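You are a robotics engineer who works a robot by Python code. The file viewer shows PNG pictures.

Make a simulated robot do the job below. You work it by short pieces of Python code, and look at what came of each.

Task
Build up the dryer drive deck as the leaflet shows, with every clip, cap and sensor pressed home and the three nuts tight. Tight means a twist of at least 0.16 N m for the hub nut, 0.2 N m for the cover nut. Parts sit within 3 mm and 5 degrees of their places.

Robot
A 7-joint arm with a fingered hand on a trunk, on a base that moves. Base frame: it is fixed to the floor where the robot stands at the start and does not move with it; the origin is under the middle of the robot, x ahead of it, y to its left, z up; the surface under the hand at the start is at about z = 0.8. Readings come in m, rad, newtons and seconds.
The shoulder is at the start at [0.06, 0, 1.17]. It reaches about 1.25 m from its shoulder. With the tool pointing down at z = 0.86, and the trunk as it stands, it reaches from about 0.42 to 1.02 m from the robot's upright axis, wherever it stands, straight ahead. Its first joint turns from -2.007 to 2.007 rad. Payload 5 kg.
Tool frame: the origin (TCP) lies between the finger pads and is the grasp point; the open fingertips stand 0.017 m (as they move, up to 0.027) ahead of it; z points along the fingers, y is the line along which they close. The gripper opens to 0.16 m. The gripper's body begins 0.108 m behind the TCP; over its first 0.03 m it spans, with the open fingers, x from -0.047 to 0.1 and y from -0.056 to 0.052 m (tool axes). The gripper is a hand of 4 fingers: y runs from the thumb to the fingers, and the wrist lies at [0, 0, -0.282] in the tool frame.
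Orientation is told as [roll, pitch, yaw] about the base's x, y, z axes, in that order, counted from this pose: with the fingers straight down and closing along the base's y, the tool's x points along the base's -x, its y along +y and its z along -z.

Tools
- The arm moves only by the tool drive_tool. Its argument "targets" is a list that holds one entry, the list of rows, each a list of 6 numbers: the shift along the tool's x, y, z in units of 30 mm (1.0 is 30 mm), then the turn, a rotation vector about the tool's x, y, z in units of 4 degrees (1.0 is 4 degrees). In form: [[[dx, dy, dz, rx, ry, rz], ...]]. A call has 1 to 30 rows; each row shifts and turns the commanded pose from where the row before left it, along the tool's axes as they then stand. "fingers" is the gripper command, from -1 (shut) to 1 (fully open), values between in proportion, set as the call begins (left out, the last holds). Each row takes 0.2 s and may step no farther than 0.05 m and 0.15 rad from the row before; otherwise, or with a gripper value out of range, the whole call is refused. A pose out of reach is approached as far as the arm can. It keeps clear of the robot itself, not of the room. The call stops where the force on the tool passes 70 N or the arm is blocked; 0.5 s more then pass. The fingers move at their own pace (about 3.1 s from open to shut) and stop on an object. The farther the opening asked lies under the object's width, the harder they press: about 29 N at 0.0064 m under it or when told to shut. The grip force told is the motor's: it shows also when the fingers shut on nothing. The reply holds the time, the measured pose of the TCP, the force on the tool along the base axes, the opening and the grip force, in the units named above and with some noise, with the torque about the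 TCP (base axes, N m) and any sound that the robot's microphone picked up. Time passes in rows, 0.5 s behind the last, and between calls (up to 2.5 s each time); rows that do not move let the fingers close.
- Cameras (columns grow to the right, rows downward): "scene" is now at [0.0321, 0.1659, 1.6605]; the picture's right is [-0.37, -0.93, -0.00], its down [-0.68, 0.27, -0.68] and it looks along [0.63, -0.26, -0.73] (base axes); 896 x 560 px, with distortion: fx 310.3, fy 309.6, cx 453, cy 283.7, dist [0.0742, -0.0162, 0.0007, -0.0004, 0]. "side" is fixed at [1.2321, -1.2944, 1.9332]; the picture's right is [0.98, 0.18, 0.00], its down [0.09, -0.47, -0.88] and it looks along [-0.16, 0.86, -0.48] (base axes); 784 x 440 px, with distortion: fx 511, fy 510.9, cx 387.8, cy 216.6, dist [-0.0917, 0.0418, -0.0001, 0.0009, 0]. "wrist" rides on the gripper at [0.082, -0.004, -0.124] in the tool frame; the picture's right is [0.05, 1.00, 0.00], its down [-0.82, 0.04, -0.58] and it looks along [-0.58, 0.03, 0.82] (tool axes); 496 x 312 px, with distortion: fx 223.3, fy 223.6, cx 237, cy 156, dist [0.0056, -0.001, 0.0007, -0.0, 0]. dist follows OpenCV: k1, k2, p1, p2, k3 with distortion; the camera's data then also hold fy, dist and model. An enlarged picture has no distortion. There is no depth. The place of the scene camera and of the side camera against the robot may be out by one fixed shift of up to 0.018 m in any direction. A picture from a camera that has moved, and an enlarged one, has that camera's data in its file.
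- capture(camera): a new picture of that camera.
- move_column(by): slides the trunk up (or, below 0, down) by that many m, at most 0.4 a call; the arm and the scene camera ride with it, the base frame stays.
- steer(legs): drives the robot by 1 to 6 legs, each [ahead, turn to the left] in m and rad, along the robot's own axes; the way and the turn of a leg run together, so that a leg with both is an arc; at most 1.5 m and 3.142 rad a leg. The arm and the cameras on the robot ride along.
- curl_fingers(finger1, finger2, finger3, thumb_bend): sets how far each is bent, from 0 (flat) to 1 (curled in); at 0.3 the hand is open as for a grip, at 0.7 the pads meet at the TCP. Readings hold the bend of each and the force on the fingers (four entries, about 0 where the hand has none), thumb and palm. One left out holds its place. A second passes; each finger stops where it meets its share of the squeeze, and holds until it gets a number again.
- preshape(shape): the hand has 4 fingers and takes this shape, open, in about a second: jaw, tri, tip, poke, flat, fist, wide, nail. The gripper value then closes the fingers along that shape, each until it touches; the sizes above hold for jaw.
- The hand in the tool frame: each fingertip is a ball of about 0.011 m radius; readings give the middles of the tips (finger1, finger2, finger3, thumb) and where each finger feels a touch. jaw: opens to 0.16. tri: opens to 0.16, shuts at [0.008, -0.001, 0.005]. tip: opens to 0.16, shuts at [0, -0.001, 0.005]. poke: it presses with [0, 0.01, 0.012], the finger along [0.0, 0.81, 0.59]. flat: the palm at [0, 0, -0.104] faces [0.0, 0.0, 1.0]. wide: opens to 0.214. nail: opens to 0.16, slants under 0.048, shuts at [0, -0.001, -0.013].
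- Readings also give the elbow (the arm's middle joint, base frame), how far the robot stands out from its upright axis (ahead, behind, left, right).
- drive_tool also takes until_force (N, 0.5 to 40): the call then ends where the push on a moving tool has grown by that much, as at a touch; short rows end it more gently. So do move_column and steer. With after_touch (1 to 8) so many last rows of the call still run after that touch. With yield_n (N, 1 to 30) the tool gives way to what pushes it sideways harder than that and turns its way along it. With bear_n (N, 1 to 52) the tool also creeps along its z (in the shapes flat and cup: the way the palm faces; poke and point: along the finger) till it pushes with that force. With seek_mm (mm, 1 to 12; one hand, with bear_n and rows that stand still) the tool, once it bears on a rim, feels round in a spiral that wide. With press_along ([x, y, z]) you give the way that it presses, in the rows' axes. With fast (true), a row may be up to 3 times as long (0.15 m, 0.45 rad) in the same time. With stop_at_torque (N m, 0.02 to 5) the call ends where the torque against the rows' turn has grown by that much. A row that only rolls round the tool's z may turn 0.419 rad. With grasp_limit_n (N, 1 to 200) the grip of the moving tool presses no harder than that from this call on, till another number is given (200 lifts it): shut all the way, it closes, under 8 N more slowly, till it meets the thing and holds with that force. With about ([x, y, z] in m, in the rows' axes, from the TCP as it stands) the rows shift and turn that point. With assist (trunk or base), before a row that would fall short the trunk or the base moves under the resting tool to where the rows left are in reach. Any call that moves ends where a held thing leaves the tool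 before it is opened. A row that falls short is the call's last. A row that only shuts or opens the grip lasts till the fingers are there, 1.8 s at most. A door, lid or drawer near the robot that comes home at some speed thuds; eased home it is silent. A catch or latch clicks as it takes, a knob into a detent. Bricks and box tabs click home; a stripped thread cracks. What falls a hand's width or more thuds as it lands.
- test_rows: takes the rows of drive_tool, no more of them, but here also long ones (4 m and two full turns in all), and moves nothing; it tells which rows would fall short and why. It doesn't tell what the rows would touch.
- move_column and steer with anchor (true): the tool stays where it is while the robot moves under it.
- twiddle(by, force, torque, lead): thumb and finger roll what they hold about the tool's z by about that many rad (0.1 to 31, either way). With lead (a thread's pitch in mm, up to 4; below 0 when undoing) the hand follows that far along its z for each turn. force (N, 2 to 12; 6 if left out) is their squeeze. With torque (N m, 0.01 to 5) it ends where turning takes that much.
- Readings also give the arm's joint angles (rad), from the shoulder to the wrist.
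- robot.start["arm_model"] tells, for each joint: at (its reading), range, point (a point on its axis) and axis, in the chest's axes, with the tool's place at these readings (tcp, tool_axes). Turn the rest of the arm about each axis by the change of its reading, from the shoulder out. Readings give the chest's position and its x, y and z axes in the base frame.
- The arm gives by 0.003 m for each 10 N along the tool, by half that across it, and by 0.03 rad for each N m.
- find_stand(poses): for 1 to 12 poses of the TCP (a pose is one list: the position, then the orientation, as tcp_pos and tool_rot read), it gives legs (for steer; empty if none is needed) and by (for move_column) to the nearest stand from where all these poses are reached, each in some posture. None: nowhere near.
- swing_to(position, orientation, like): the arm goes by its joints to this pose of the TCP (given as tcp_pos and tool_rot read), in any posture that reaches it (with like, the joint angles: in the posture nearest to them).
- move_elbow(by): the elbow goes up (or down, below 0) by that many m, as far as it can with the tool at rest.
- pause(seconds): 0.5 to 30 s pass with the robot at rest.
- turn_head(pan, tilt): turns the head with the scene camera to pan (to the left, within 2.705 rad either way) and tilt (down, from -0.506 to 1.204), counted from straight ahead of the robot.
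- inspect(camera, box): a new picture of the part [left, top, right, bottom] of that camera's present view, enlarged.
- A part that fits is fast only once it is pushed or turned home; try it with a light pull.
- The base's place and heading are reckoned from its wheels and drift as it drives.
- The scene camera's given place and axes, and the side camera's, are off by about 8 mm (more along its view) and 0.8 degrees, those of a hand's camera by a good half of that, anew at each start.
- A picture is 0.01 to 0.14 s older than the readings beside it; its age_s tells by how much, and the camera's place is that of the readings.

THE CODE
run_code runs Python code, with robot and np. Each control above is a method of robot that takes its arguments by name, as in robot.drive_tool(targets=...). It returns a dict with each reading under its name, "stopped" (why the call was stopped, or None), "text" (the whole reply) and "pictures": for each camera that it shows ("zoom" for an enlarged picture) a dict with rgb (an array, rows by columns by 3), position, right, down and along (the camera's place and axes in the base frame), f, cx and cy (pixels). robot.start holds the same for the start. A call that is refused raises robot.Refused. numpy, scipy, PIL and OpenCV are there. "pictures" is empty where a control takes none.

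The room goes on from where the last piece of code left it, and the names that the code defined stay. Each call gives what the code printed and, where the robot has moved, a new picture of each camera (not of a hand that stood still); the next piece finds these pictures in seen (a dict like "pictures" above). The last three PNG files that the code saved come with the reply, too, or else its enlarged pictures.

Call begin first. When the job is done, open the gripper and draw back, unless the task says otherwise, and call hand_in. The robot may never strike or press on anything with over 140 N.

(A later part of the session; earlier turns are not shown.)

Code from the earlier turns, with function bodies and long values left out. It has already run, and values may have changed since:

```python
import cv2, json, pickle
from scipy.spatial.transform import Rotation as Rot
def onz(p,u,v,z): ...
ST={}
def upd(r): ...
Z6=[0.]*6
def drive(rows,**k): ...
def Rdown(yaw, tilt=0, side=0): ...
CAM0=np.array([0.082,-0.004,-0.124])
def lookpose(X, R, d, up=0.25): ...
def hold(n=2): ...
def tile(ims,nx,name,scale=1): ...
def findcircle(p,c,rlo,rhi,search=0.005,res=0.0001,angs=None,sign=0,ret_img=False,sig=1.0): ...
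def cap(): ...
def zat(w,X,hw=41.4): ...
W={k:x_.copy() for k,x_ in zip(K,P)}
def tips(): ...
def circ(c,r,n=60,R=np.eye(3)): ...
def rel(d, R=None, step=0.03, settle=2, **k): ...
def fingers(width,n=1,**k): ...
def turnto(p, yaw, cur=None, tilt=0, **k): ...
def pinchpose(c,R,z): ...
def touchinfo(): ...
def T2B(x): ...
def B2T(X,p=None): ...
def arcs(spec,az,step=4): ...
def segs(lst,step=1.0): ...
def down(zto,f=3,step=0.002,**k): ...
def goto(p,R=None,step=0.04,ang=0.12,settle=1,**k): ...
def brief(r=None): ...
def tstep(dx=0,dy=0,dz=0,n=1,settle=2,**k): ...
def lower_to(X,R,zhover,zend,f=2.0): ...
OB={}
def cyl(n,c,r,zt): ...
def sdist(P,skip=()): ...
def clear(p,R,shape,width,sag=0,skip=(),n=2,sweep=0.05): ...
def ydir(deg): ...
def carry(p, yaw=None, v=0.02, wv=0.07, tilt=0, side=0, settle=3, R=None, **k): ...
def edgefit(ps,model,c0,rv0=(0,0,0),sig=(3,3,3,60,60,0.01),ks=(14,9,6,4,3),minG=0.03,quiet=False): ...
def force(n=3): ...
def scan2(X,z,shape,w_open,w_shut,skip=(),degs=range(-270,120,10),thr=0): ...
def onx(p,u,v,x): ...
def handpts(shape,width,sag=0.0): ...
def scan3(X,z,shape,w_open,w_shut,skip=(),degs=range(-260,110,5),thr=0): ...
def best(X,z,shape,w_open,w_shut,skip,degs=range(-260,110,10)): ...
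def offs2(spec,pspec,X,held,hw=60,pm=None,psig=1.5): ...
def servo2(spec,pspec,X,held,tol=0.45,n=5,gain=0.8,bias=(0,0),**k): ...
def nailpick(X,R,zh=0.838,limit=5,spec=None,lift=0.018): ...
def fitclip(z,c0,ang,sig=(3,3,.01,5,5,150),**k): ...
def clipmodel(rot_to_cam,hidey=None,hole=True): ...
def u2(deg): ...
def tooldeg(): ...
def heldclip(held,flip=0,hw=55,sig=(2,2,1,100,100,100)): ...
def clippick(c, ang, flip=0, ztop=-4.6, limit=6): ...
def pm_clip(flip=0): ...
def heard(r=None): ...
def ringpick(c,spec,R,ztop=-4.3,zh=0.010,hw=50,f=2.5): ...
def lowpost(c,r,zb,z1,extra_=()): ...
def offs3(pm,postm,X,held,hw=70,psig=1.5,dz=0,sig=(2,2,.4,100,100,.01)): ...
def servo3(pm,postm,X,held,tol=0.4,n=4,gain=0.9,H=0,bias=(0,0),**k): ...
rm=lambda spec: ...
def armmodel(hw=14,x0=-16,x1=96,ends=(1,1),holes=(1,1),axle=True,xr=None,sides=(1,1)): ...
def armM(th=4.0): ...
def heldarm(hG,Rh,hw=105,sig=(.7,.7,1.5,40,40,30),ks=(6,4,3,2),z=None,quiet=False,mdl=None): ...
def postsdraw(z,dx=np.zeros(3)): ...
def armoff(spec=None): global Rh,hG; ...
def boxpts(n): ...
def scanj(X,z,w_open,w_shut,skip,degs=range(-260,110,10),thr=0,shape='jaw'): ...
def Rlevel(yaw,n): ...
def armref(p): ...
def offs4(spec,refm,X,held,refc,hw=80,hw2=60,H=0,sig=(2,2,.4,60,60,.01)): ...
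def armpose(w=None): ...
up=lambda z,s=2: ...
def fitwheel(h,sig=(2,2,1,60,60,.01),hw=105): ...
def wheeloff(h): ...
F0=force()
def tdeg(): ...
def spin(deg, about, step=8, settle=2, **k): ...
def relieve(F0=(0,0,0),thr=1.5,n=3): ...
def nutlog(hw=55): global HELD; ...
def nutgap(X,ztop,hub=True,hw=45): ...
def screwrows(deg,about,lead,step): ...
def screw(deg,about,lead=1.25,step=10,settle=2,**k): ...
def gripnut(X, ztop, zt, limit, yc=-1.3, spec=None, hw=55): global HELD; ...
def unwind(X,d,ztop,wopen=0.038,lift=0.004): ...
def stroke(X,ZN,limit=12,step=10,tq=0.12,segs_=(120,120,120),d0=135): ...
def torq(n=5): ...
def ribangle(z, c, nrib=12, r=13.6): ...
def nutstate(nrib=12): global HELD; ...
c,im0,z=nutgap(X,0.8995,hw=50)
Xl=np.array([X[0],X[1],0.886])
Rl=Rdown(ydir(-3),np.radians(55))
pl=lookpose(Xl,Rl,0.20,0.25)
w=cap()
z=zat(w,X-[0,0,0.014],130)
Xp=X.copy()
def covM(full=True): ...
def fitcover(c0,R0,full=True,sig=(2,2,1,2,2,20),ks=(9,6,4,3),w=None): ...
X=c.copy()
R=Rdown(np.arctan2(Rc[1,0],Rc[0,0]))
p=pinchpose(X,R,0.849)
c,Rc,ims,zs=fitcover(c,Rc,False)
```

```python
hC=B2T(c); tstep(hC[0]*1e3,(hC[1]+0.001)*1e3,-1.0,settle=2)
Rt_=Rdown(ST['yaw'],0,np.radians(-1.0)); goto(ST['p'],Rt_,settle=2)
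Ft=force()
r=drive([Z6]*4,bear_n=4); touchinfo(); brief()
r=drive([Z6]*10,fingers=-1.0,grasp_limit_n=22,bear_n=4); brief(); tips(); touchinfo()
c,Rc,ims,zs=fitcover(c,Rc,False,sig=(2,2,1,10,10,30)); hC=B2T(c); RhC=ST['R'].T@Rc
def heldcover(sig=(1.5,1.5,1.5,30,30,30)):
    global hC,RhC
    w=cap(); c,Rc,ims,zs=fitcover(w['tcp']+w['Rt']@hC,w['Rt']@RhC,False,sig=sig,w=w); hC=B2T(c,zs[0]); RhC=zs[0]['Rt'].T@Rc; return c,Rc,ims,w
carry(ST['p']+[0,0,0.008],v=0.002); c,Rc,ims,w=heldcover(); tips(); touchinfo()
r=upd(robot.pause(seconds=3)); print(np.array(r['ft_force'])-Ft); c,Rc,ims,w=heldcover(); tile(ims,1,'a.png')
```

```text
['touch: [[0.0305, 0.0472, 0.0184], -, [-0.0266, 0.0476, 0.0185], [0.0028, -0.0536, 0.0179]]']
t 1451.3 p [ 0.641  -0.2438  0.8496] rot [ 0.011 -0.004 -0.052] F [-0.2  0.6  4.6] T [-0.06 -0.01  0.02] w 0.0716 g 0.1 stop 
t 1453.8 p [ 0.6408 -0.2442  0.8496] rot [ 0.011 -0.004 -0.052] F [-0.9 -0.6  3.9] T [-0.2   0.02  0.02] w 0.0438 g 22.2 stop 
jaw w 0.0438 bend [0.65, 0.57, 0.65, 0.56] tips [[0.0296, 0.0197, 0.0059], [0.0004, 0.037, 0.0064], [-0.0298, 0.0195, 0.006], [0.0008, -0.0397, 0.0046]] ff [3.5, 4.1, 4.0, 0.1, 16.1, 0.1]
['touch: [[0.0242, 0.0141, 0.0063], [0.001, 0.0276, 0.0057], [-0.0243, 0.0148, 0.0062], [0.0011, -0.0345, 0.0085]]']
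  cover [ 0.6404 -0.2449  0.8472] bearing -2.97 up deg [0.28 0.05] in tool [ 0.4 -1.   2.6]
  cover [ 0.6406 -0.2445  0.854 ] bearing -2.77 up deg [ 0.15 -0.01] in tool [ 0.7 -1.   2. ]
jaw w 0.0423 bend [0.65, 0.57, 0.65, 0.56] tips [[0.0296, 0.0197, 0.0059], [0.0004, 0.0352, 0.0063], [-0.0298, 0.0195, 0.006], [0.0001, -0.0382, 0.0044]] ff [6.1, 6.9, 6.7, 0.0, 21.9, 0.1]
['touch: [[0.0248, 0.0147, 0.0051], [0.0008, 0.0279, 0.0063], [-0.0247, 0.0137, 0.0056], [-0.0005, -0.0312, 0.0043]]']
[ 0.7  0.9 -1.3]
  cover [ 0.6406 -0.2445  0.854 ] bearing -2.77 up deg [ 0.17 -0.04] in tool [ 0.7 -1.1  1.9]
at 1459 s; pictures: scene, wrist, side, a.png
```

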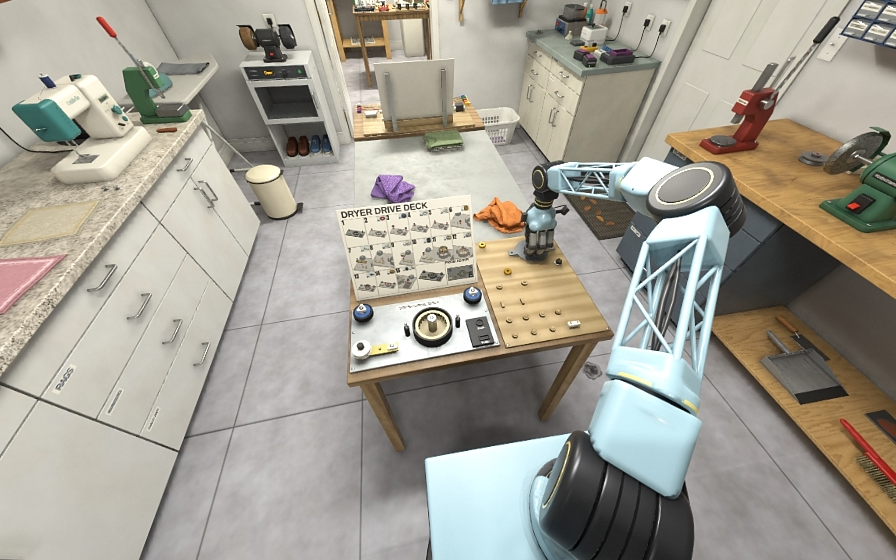

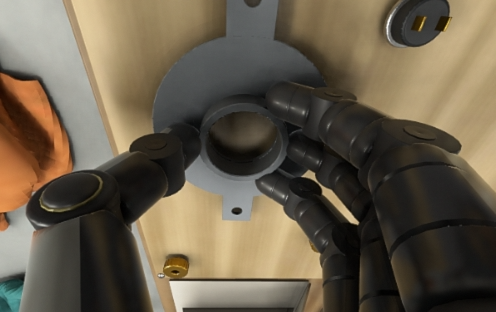

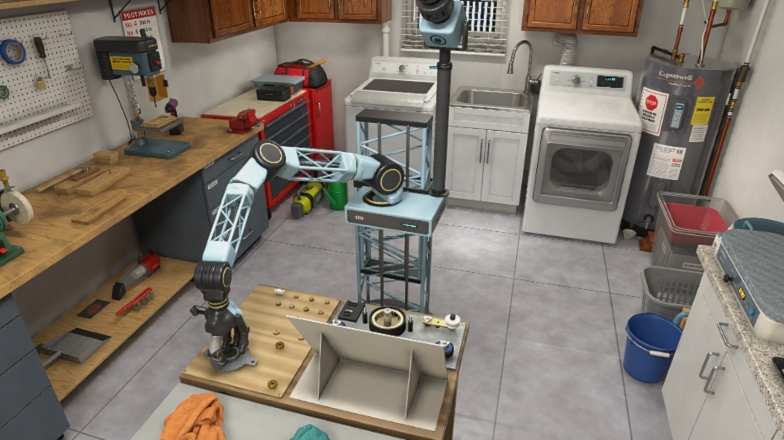

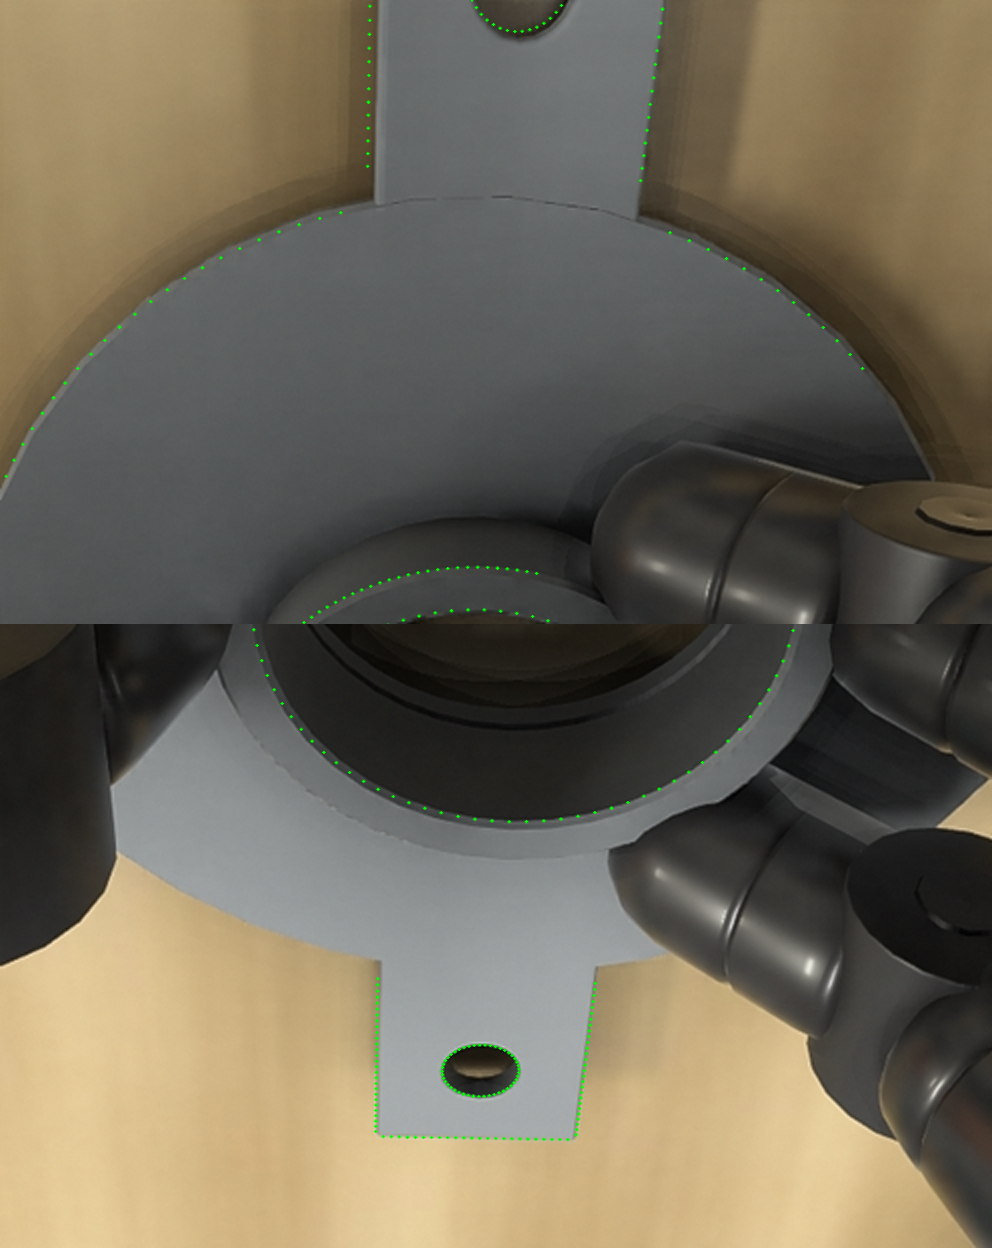

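```python
for k in ('coverRing','coverPl','coverE'): OB.pop(k,None)
brief(); print(tdeg())
carry(ST['p']+[0,0,0.045],v=0.008); brief()
c,Rc,ims,w=heldcover(); tile(ims,'a.png') if False else None
print(hC*1e3)
```

```text
t 1459.0 p [ 0.6411 -0.2438  0.8559] rot [ 0.012 -0.004 -0.052] F [ 0.3  0.1 -1.2] T [ 0.   -0.01 -0.01] w 0.0423 g 22.2 stop 
87.0233697874171
t 1461.6 p [ 0.6415 -0.2457  0.9013] rot [ 0.012 -0.004 -0.052] F [-0.9 -0.3 -1.4] T [ 0.    0.02 -0.02] w 0.0421 g 21.9 stop 
  cover [ 0.6413 -0.246   0.8983] bearing -2.84 up deg [0.18 0.04] in tool [ 0.4 -0.7  2.7]
[ 0.4003 -0.6538  2.6825]
at 1462 s; pictures: scene, wrist, side, 1945_zoom.png, 1946_zoom.png
```

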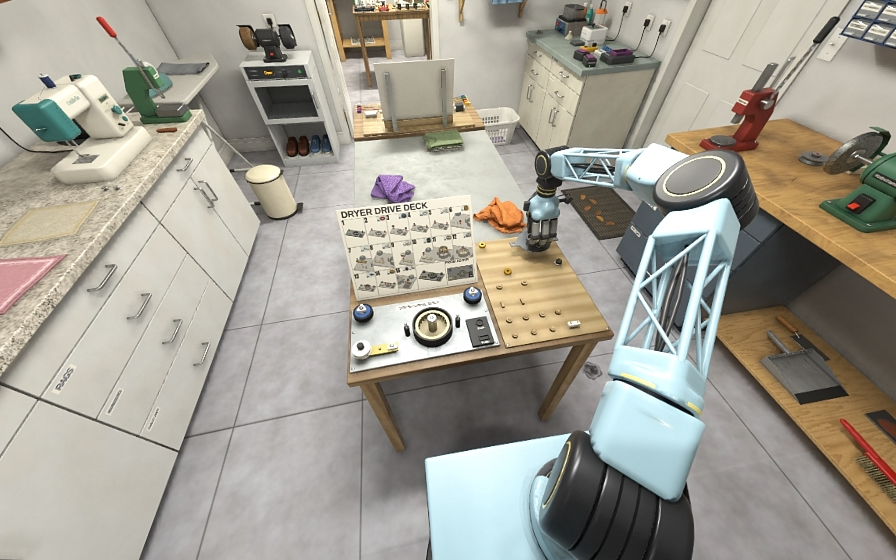

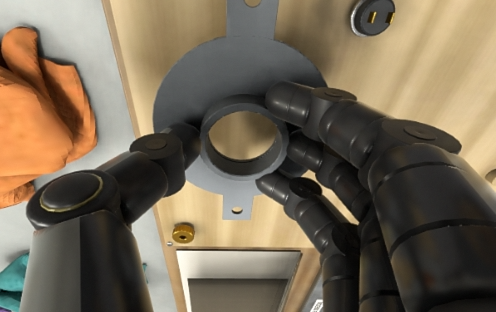

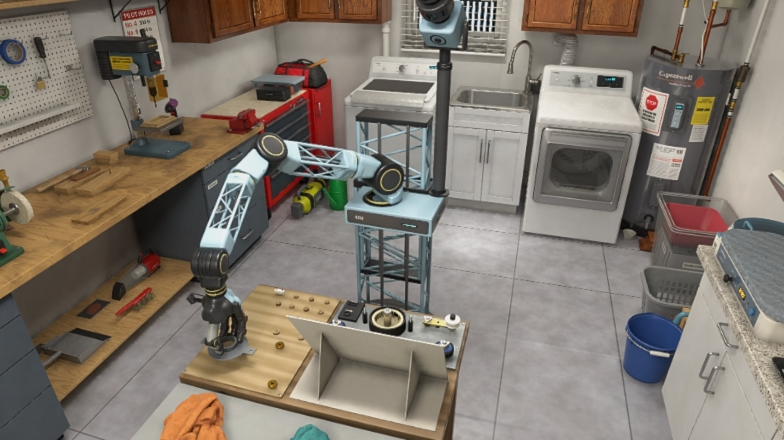

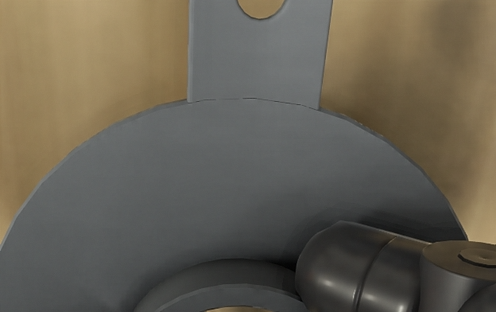

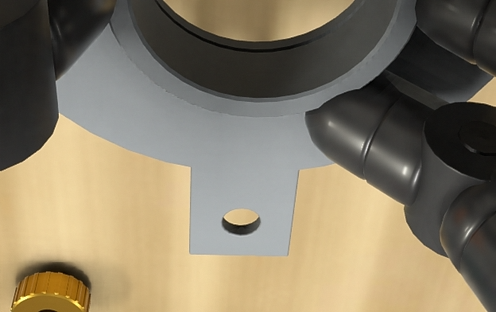

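```python
carry([0.6415,-0.2457,0.955],v=0.012,settle=0)
carry([0.72,0.0128,0.955],v=0.02,settle=0)
carry([1.0787,0.0128,0.955],v=0.02); brief()
c,Rc,ims,w=heldcover(); tile(ims+[up(w,1)],2,'a.png',1.5)
```

```text
t 1475.1 p [1.0809 0.0127 0.9571] rot [ 0.013 -0.003 -0.055] F [0.5 0.4 0.2] T [-0.02 -0.02 -0.01] w 0.0422 g 22.0 stop 
  cover [1.0797 0.0124 0.955 ] bearing -3.02 up deg [0.64 0.61] in tool [ 1.1 -0.5  1.6]
at 1475 s; pictures: scene, wrist, side
```

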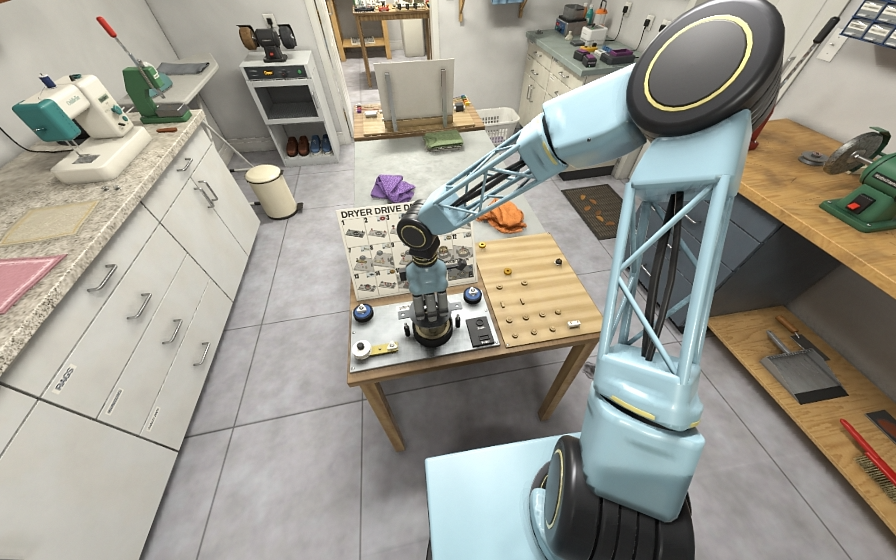

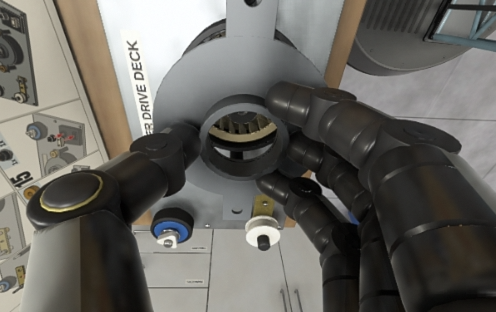

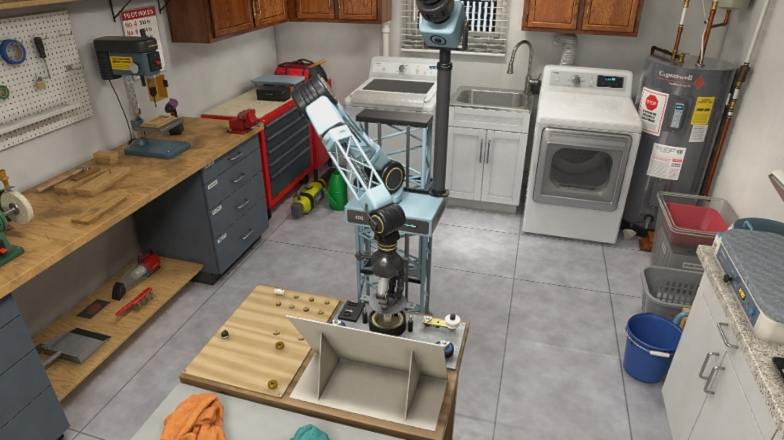

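```python
import os
print(os.getcwd(), os.path.exists('a.png'), sorted(os.listdir('.'),key=os.path.getmtime)[-8:])
c,Rc,ims,w=heldcover(); tile(ims,2,'cov1.png',1.5)
```

```text
/workdir/runs/start0 True ['c.png', 'b.png', '.shown', 'a.png', '.new', '.mark', 'pics', '.link']
  cover [1.0797 0.0125 0.9551] bearing -3.01 up deg [0.67 0.84] in tool [ 1.1 -0.4  1.5]
at 1475 s; pictures: none, as the robot has not moved
```

View /workdir/runs/start0/cov1.png

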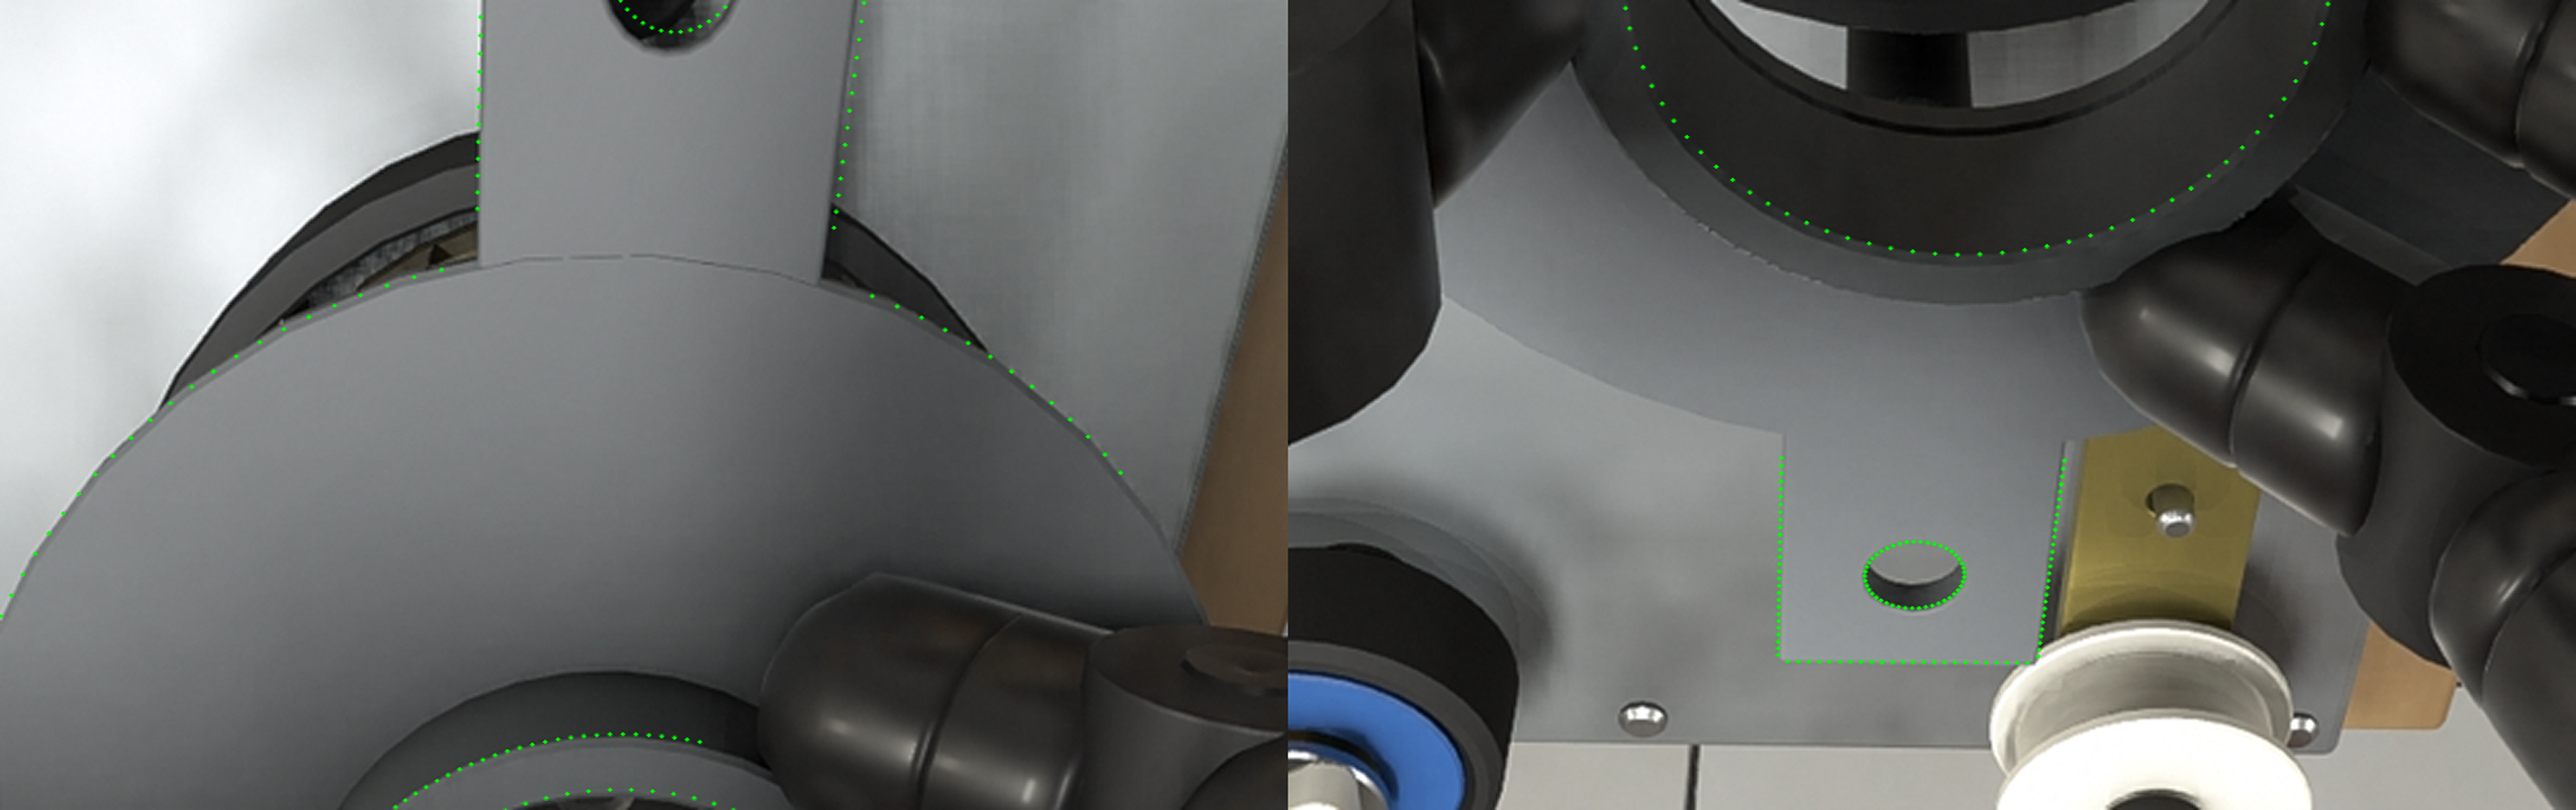

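```python
e=W['shaft'][:2]-c[:2]; print(e*1e3)
carry([ST['p'][0]+e[0]-0.0003,ST['p'][1]+e[1],0.930],v=0.008); brief()
c,Rc,ims,w=heldcover()
z1=zat(w,c+Rc@np.array([-0.070,0,-0.015]),30); z2=zat(w,c+Rc@np.array([0.078,0,-0.015]),30); z3=zat(w,W['studL']-[0,0,0.03],45)
def stud(X): return [circ(X,0.004),circ(X-[0,0,0.0207],0.008),circ(X-[0,0,0.06],0.008)]
tile([z1,z2,z3,ims[0]],2,'a.png',1)
```

```text
[-0.9492  0.2932]
t 1477.0 p [1.0784 0.0131 0.9281] rot [ 0.013 -0.003 -0.055] F [-0.3  0.3 -1. ] T [0.   0.01 0.02] w 0.0416 g 21.3 stop 
  cover [1.0774 0.0128 0.9266] bearing -2.9 up deg [1.26 0.99] in tool [ 1.1 -0.3  1.7]
at 1477 s; pictures: scene, wrist, side, a.png
```

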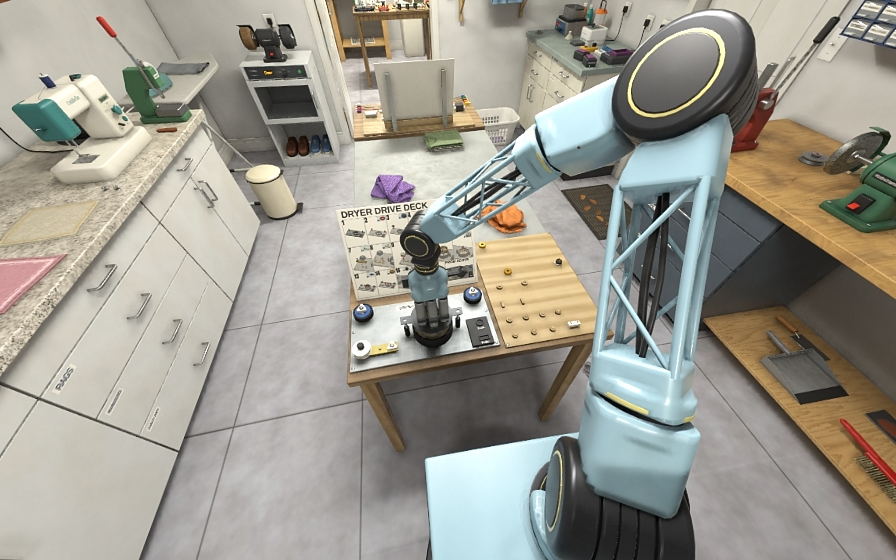

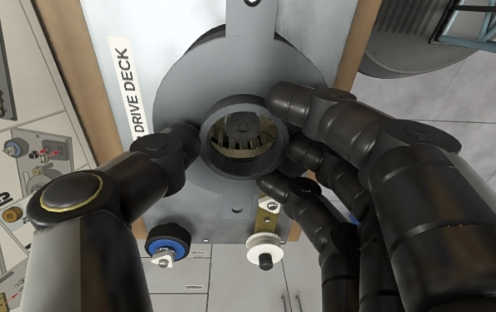

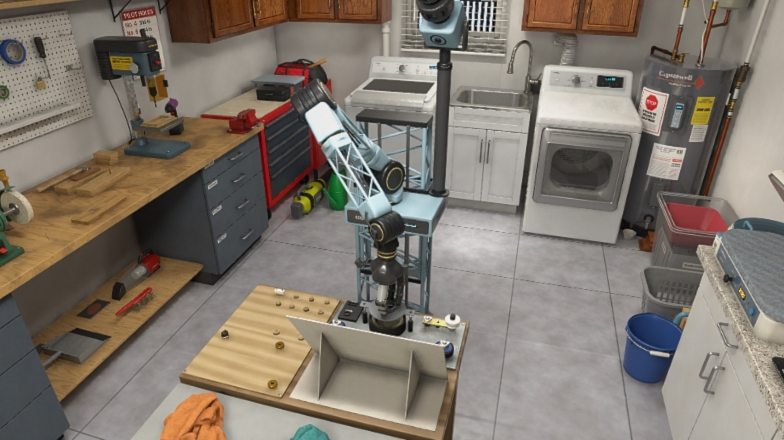

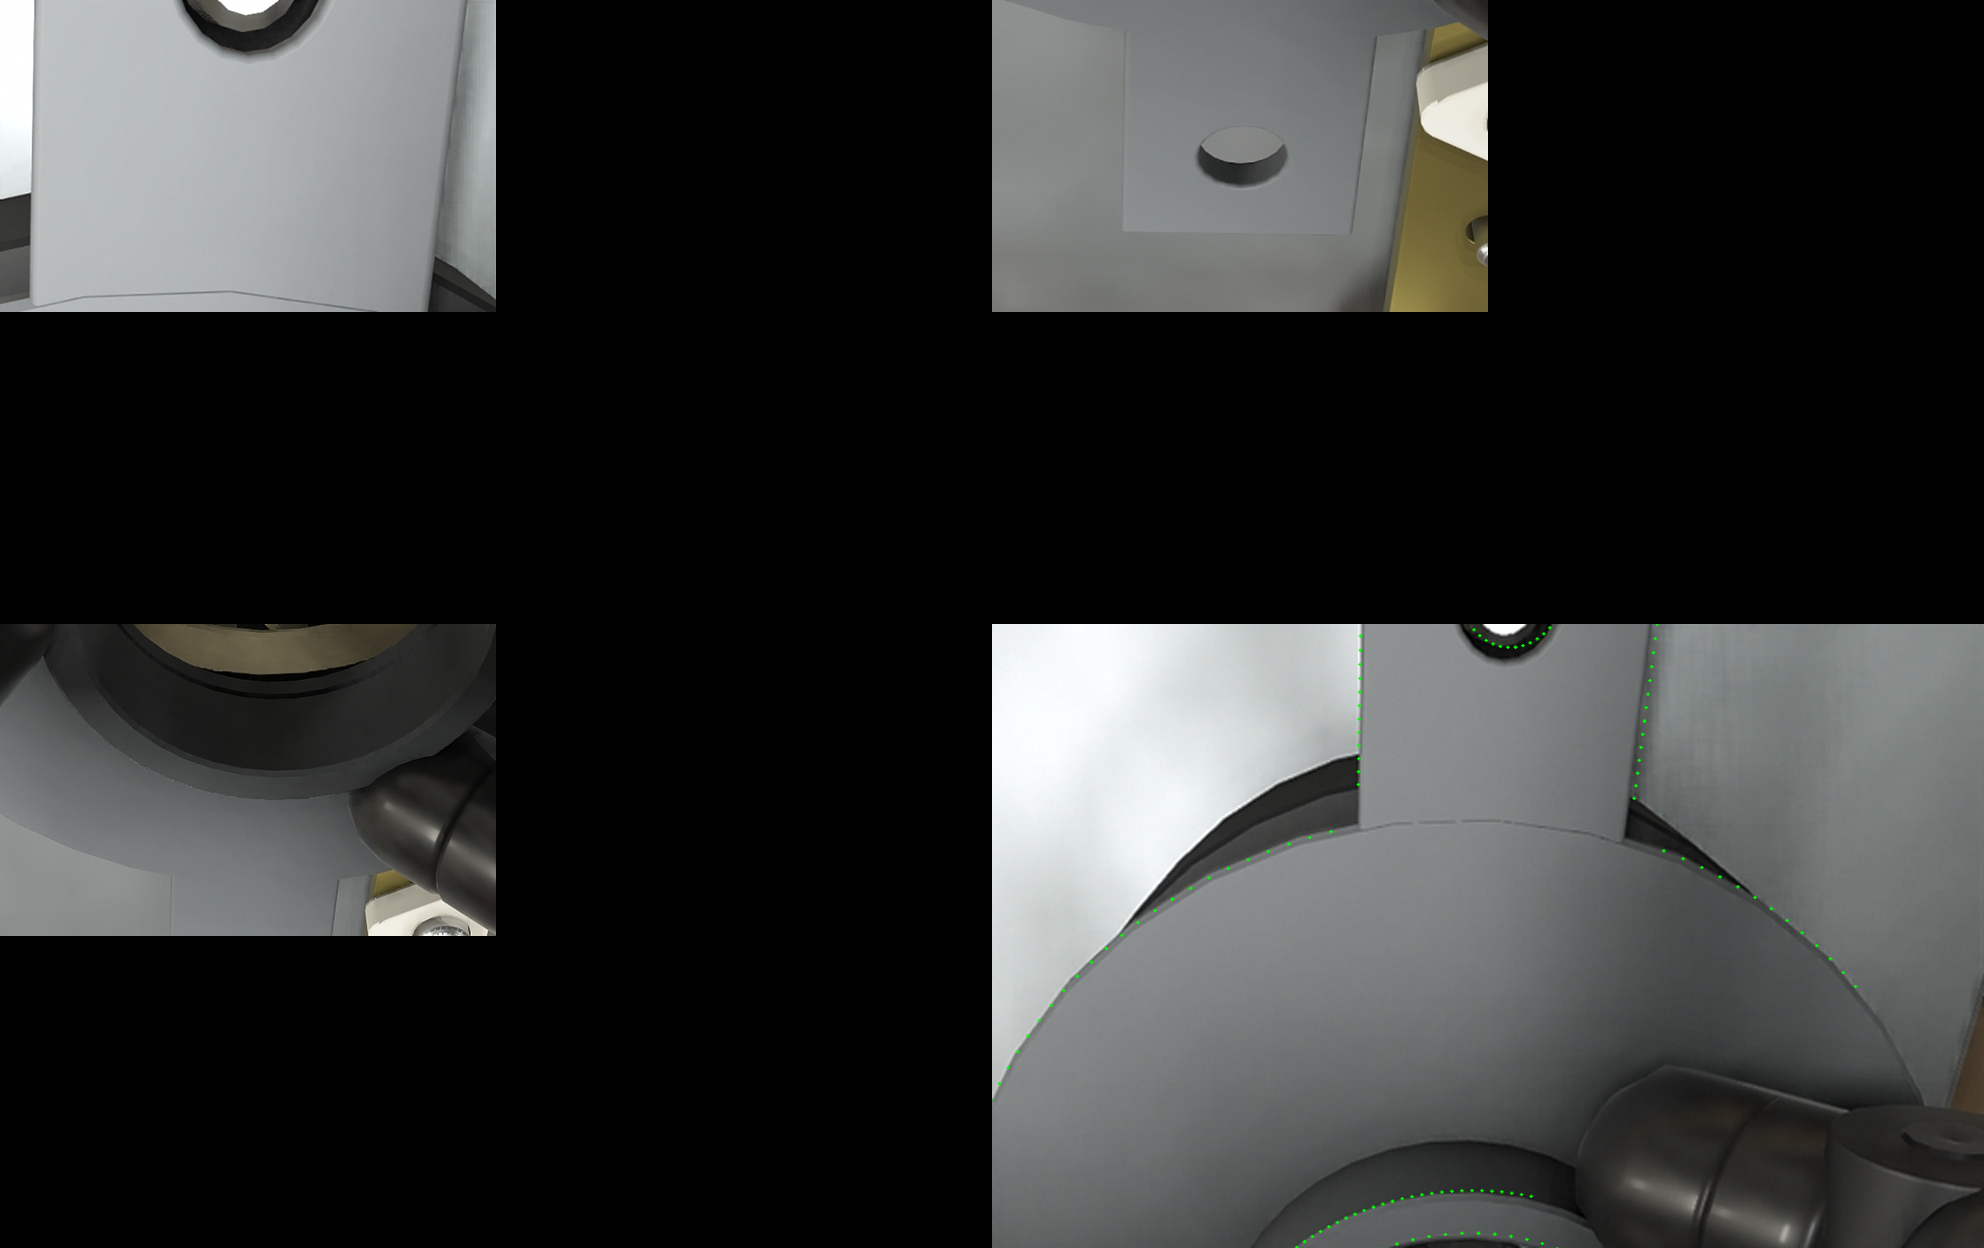

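```python
zp=c[2]-0.015+0.0012
print('hole bottom',onz(z1,[250,54],zp),'stud bottom',onz(z1,[247,33],0.8925), 'studR',W['studR'])
print('far hole',c+Rc@np.array([0.078,0,-0.015]),W['studL'])
F0=force(); print(F0)
r=down(0.9075,f=2.5,step=0.0015)
c,Rc,ims,w=heldcover()
z1=zat(w,c+Rc@np.array([-0.070,0,-0.015]),30); z2=zat(w,c+Rc@np.array([0.078,0,-0.015]),30)
tile([z1,z2],2,'a.png',1.5); print(force()-F0)
```

```text
Traceback (most recent call last):
  File "code188", line 2, in <module>
    print('hole bottom',onz(z1,[250,54],zp),'stud bottom',onz(z1,[247,33],0.8925), 'studR',W['studR'])
                        ~~~^^^^^^^^^^^^^^^^
TypeError: onz() missing 1 required positional argument: 'z'
at 1477 s; pictures: none, as the robot has not moved
```

```python
zp=c[2]-0.015+0.0012
print('hole bottom',onz(z1,250,54,zp),'stud bottom',onz(z1,247,33,0.8925), 'studR',W['studR'])
print('far hole',c+Rc@np.array([0.078,0,-0.015]),W['studL'])
print('far hole px',onz(z2,250,155,zp-0.0024))
```

```text
hole bottom [1.0051 0.0162 0.9128] stud bottom [1.0044 0.0175 0.8925] studR [1.001  0.0169 0.8937]
far hole [1.155  0.0085 0.91  ] [1.1567 0.0087 0.8937]
far hole px [1.1543 0.0086 0.9104]
at 1477 s; pictures: none, as the robot has not moved
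```

```python
rel([0.0005,0.0010,-0.008],step=0.003,settle=3); brief()
z1=zat(cap(),c+Rc@np.array([-0.070,0,-0.015])-[0,0,0.008],30)
F0=force(); print(F0)
r=down(0.9055,f=2.5,step=0.0015)
c,Rc,ims,w=heldcover()
z2=zat(w,c+Rc@np.array([-0.070,0,-0.015]),30); z3=zat(w,c+Rc@np.array([0.078,0,-0.015]),30)
tile([z1,z2,z3],3,'a.png',1); print(force()-F0)
```

```text
t 1478.3 p [1.0797 0.0135 0.9198] rot [ 0.013 -0.003 -0.055] F [0.5 0.3 0. ] T [ 0.01  0.03 -0.03] w 0.0416 g 22.1 stop 
[ 0.3  0.1 -0.3]
t 1481.5 p [1.08   0.0137 0.906 ] rot [ 0.013 -0.003 -0.055] F [ 0.2  0.4 -0.6] T [ 0.02  0.   -0.02] w 0.0413 g 21.6 stop 
  cover [1.0782 0.0135 0.9046] bearing -2.95 up deg [1.34 0.95] in tool [ 1.3 -0.3  1.4]
[-0.4 -0.2 -0.6]
at 1482 s; pictures: scene, wrist, side, a.png
```

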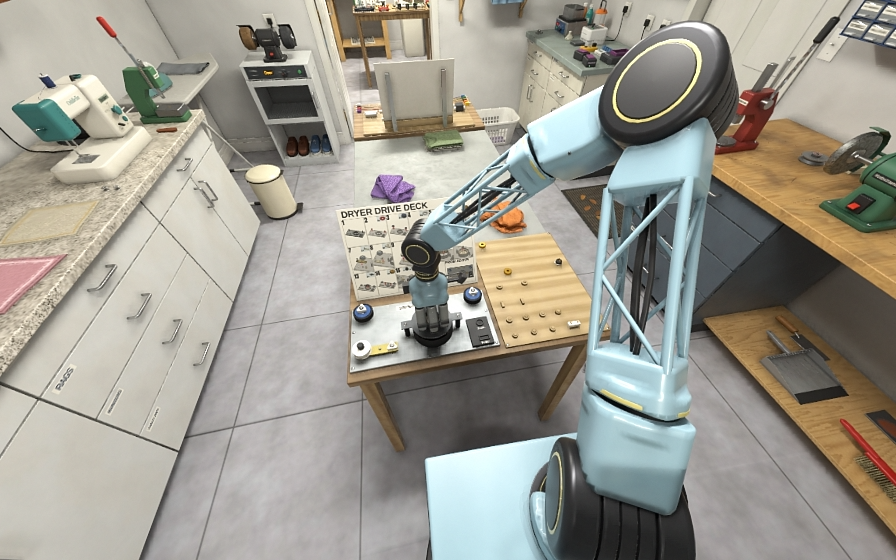

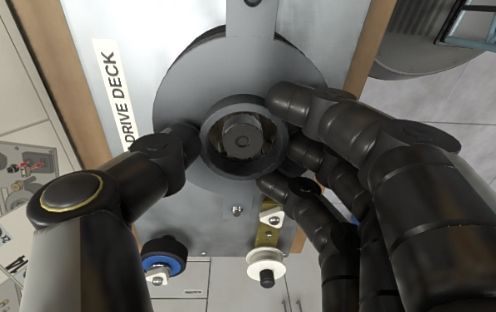

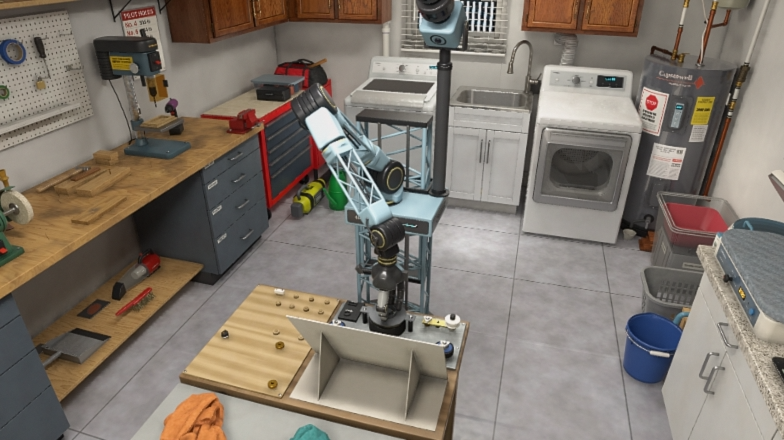

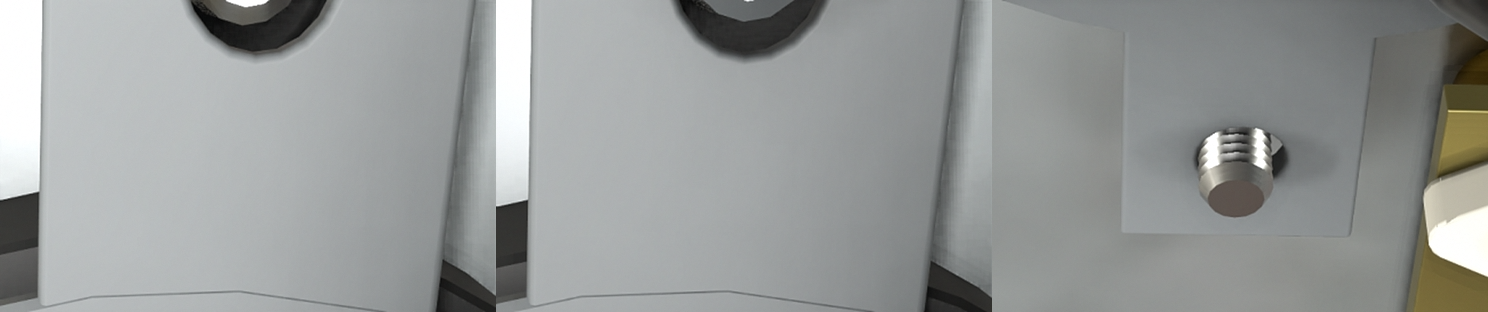

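```python
rel([-0.0003,-0.0005,-0.001],step=0.003,settle=1)
r=down(0.886,f=3,step=0.0015); print(force()-F0)
c,Rc,ims,w=heldcover()
z2=zat(w,c+Rc@np.array([-0.070,0,-0.015]),30); z3=zat(w,c+Rc@np.array([0.078,0,-0.015]),30)
tile([z2,z3],3,'a.png',1)
```

```text
t 1485.1 p [1.0802 0.014  0.8947] rot [ 0.012 -0.005 -0.052] F [-0.6  0.6  0.3] T [-0.07  0.04  0.  ] w 0.0413 g 21.9 stop stopped in row 9: the force on the tool changed by as much as was asked; the commanded pos
[-0.1  1.1  0.2]
  cover [1.0786 0.0136 0.8938] bearing -2.72 up deg [0.96 0.46] in tool [ 1.3 -0.8  1. ]
at 1486 s; pictures: scene, wrist, side, a.png
```

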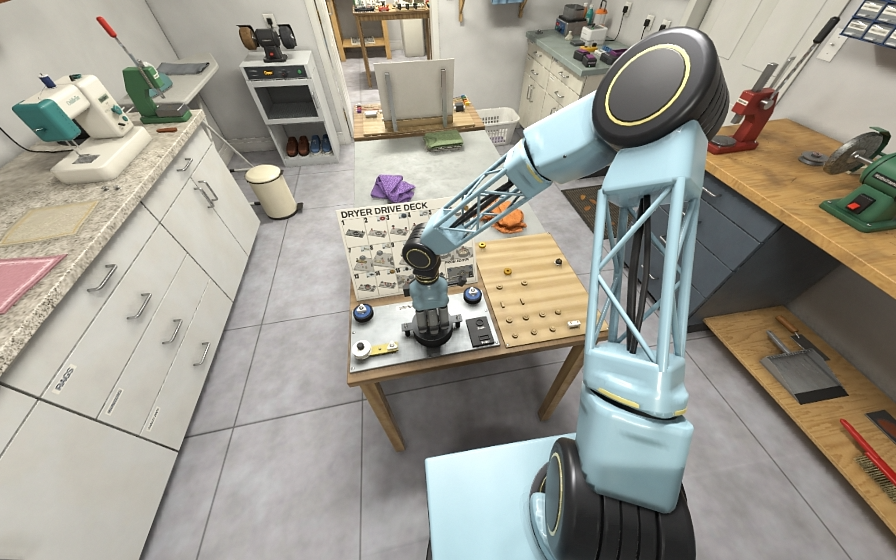

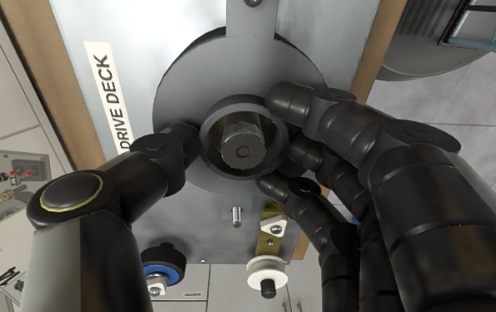

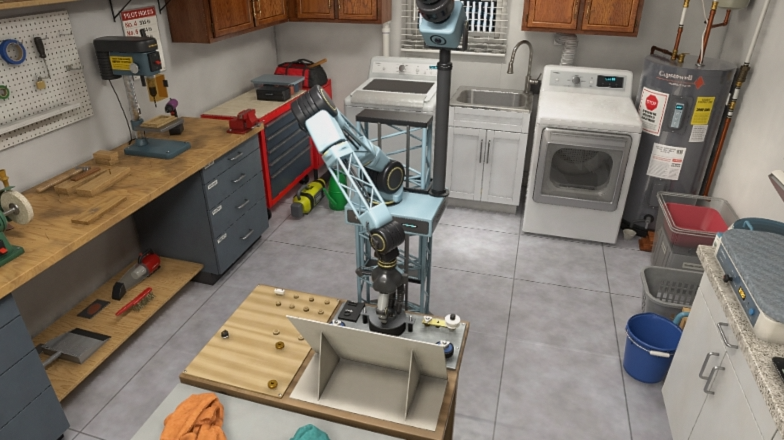

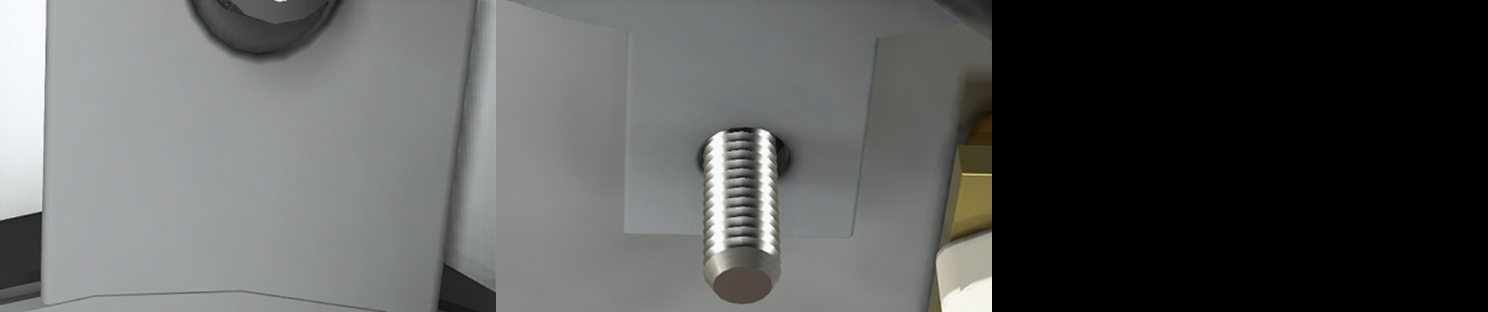

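```python
for i in range(2):
    r=down(0.886,f=5,step=0.001); print(force()-F0, torq(4))
c,Rc,ims,w=heldcover()
```

```text
t 1487.0 p [1.0797 0.0139 0.8947] rot [ 0.012 -0.005 -0.052] F [-0.5  0.9  1.3] T [-0.07  0.   -0.08] w 0.0413 g 21.7 stop stopped in row 4: the force on the tool changed by as much as was asked; the commanded pos
[-1.3 -0.1  1.4] (array([-0.065 ,  0.0025,  0.    ]), array([-0.075,  0.   ,  0.525]))
t 1490.1 p [1.0798 0.0139 0.8947] rot [ 0.012 -0.005 -0.052] F [-0.2  0.1 -0.3] T [-0.1   0.    0.01] w 0.0417 g 22.3 stop stopped in row 3: the force on the tool changed by as much as was asked; the commanded pos
[ 0.1 -0.4  0.7] (array([-0.0825,  0.015 ,  0.01  ]), array([-0.225,  0.25 ,  0.425]))
  cover [1.0782 0.0133 0.8937] bearing -2.76 up deg [1.02 0.59] in tool [ 1.3 -0.9  0.9]
at 1492 s; pictures: scene, wrist, side, 2001_zoom.png, 2002_zoom.png
```

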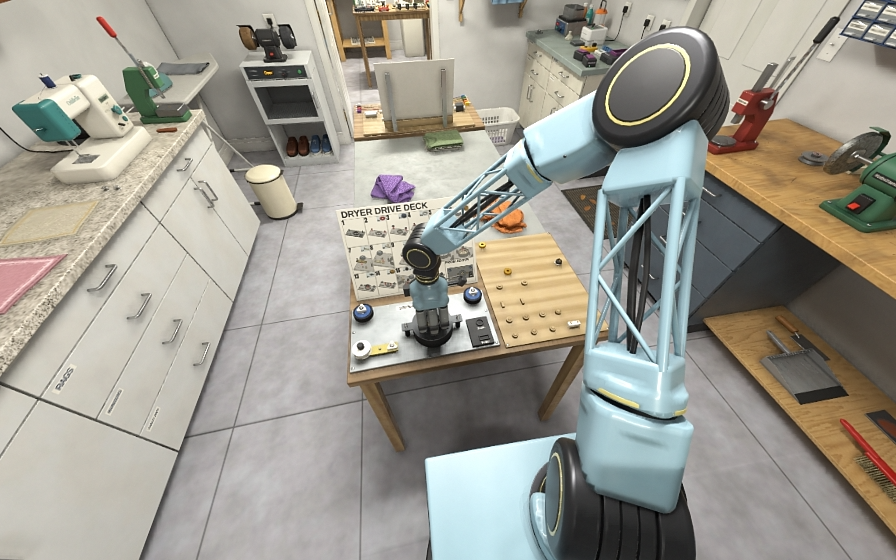

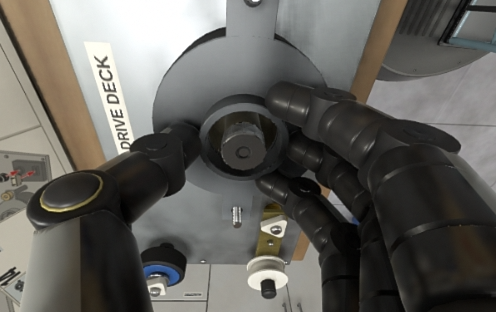

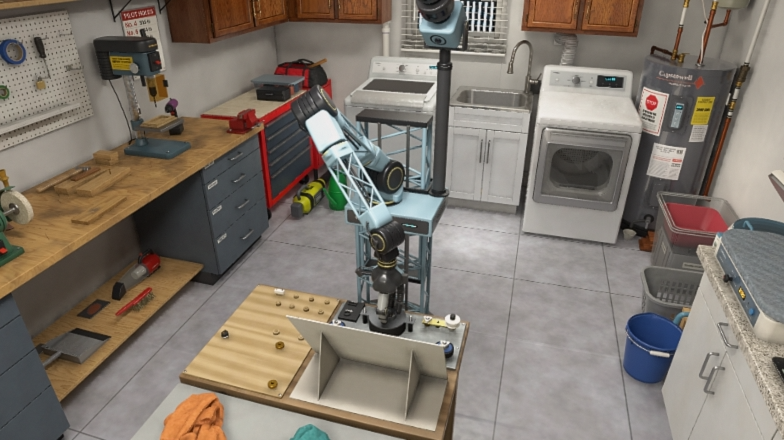

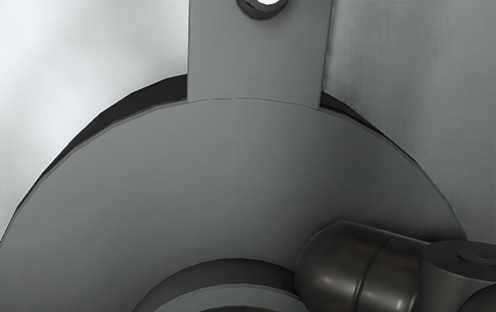

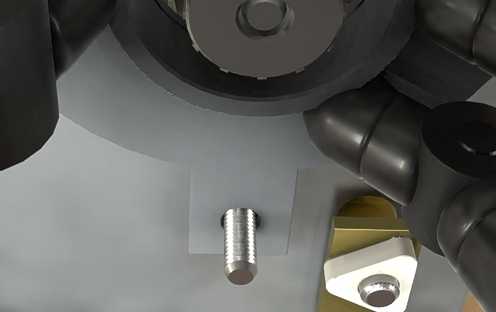

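```python
fingers(0.066,n=4); fingers(0.078,n=3); brief()
carry(ST['p']+[0,0,0.04],v=0.008); brief()
fingers(0.15,n=4)
carry([1.0787+0.02,0.0128,0.945],v=0.01)
w=cap()
c,Rc,ims,zs=fitcover(np.array([1.0787,0.0128,0.8925]),Rot.from_euler('z',-0.0526).as_matrix(),True,sig=(2,2,2,20,20,20),w=w)
tile(ims,2,'a.png',0.9)
```

```text
t 1495.8 p [1.0799 0.0136 0.8947] rot [ 0.013 -0.005 -0.052] F [-0.8 -0.4  0.8] T [-0.04  0.03 -0.01] w 0.0783 g 0.1 stop 
t 1498.1 p [1.0797 0.0149 0.9334] rot [ 0.013 -0.005 -0.052] F [-0.7  0.3 -0.1] T [-0.01  0.    0.03] w 0.0768 g 0.1 stop 
  cover [1.0788 0.0134 0.893 ] bearing -2.84 up deg [0.64 0.33] in tool [19.7 -0.2 53.6]
at 1502 s; pictures: scene, wrist, side, a.png
```

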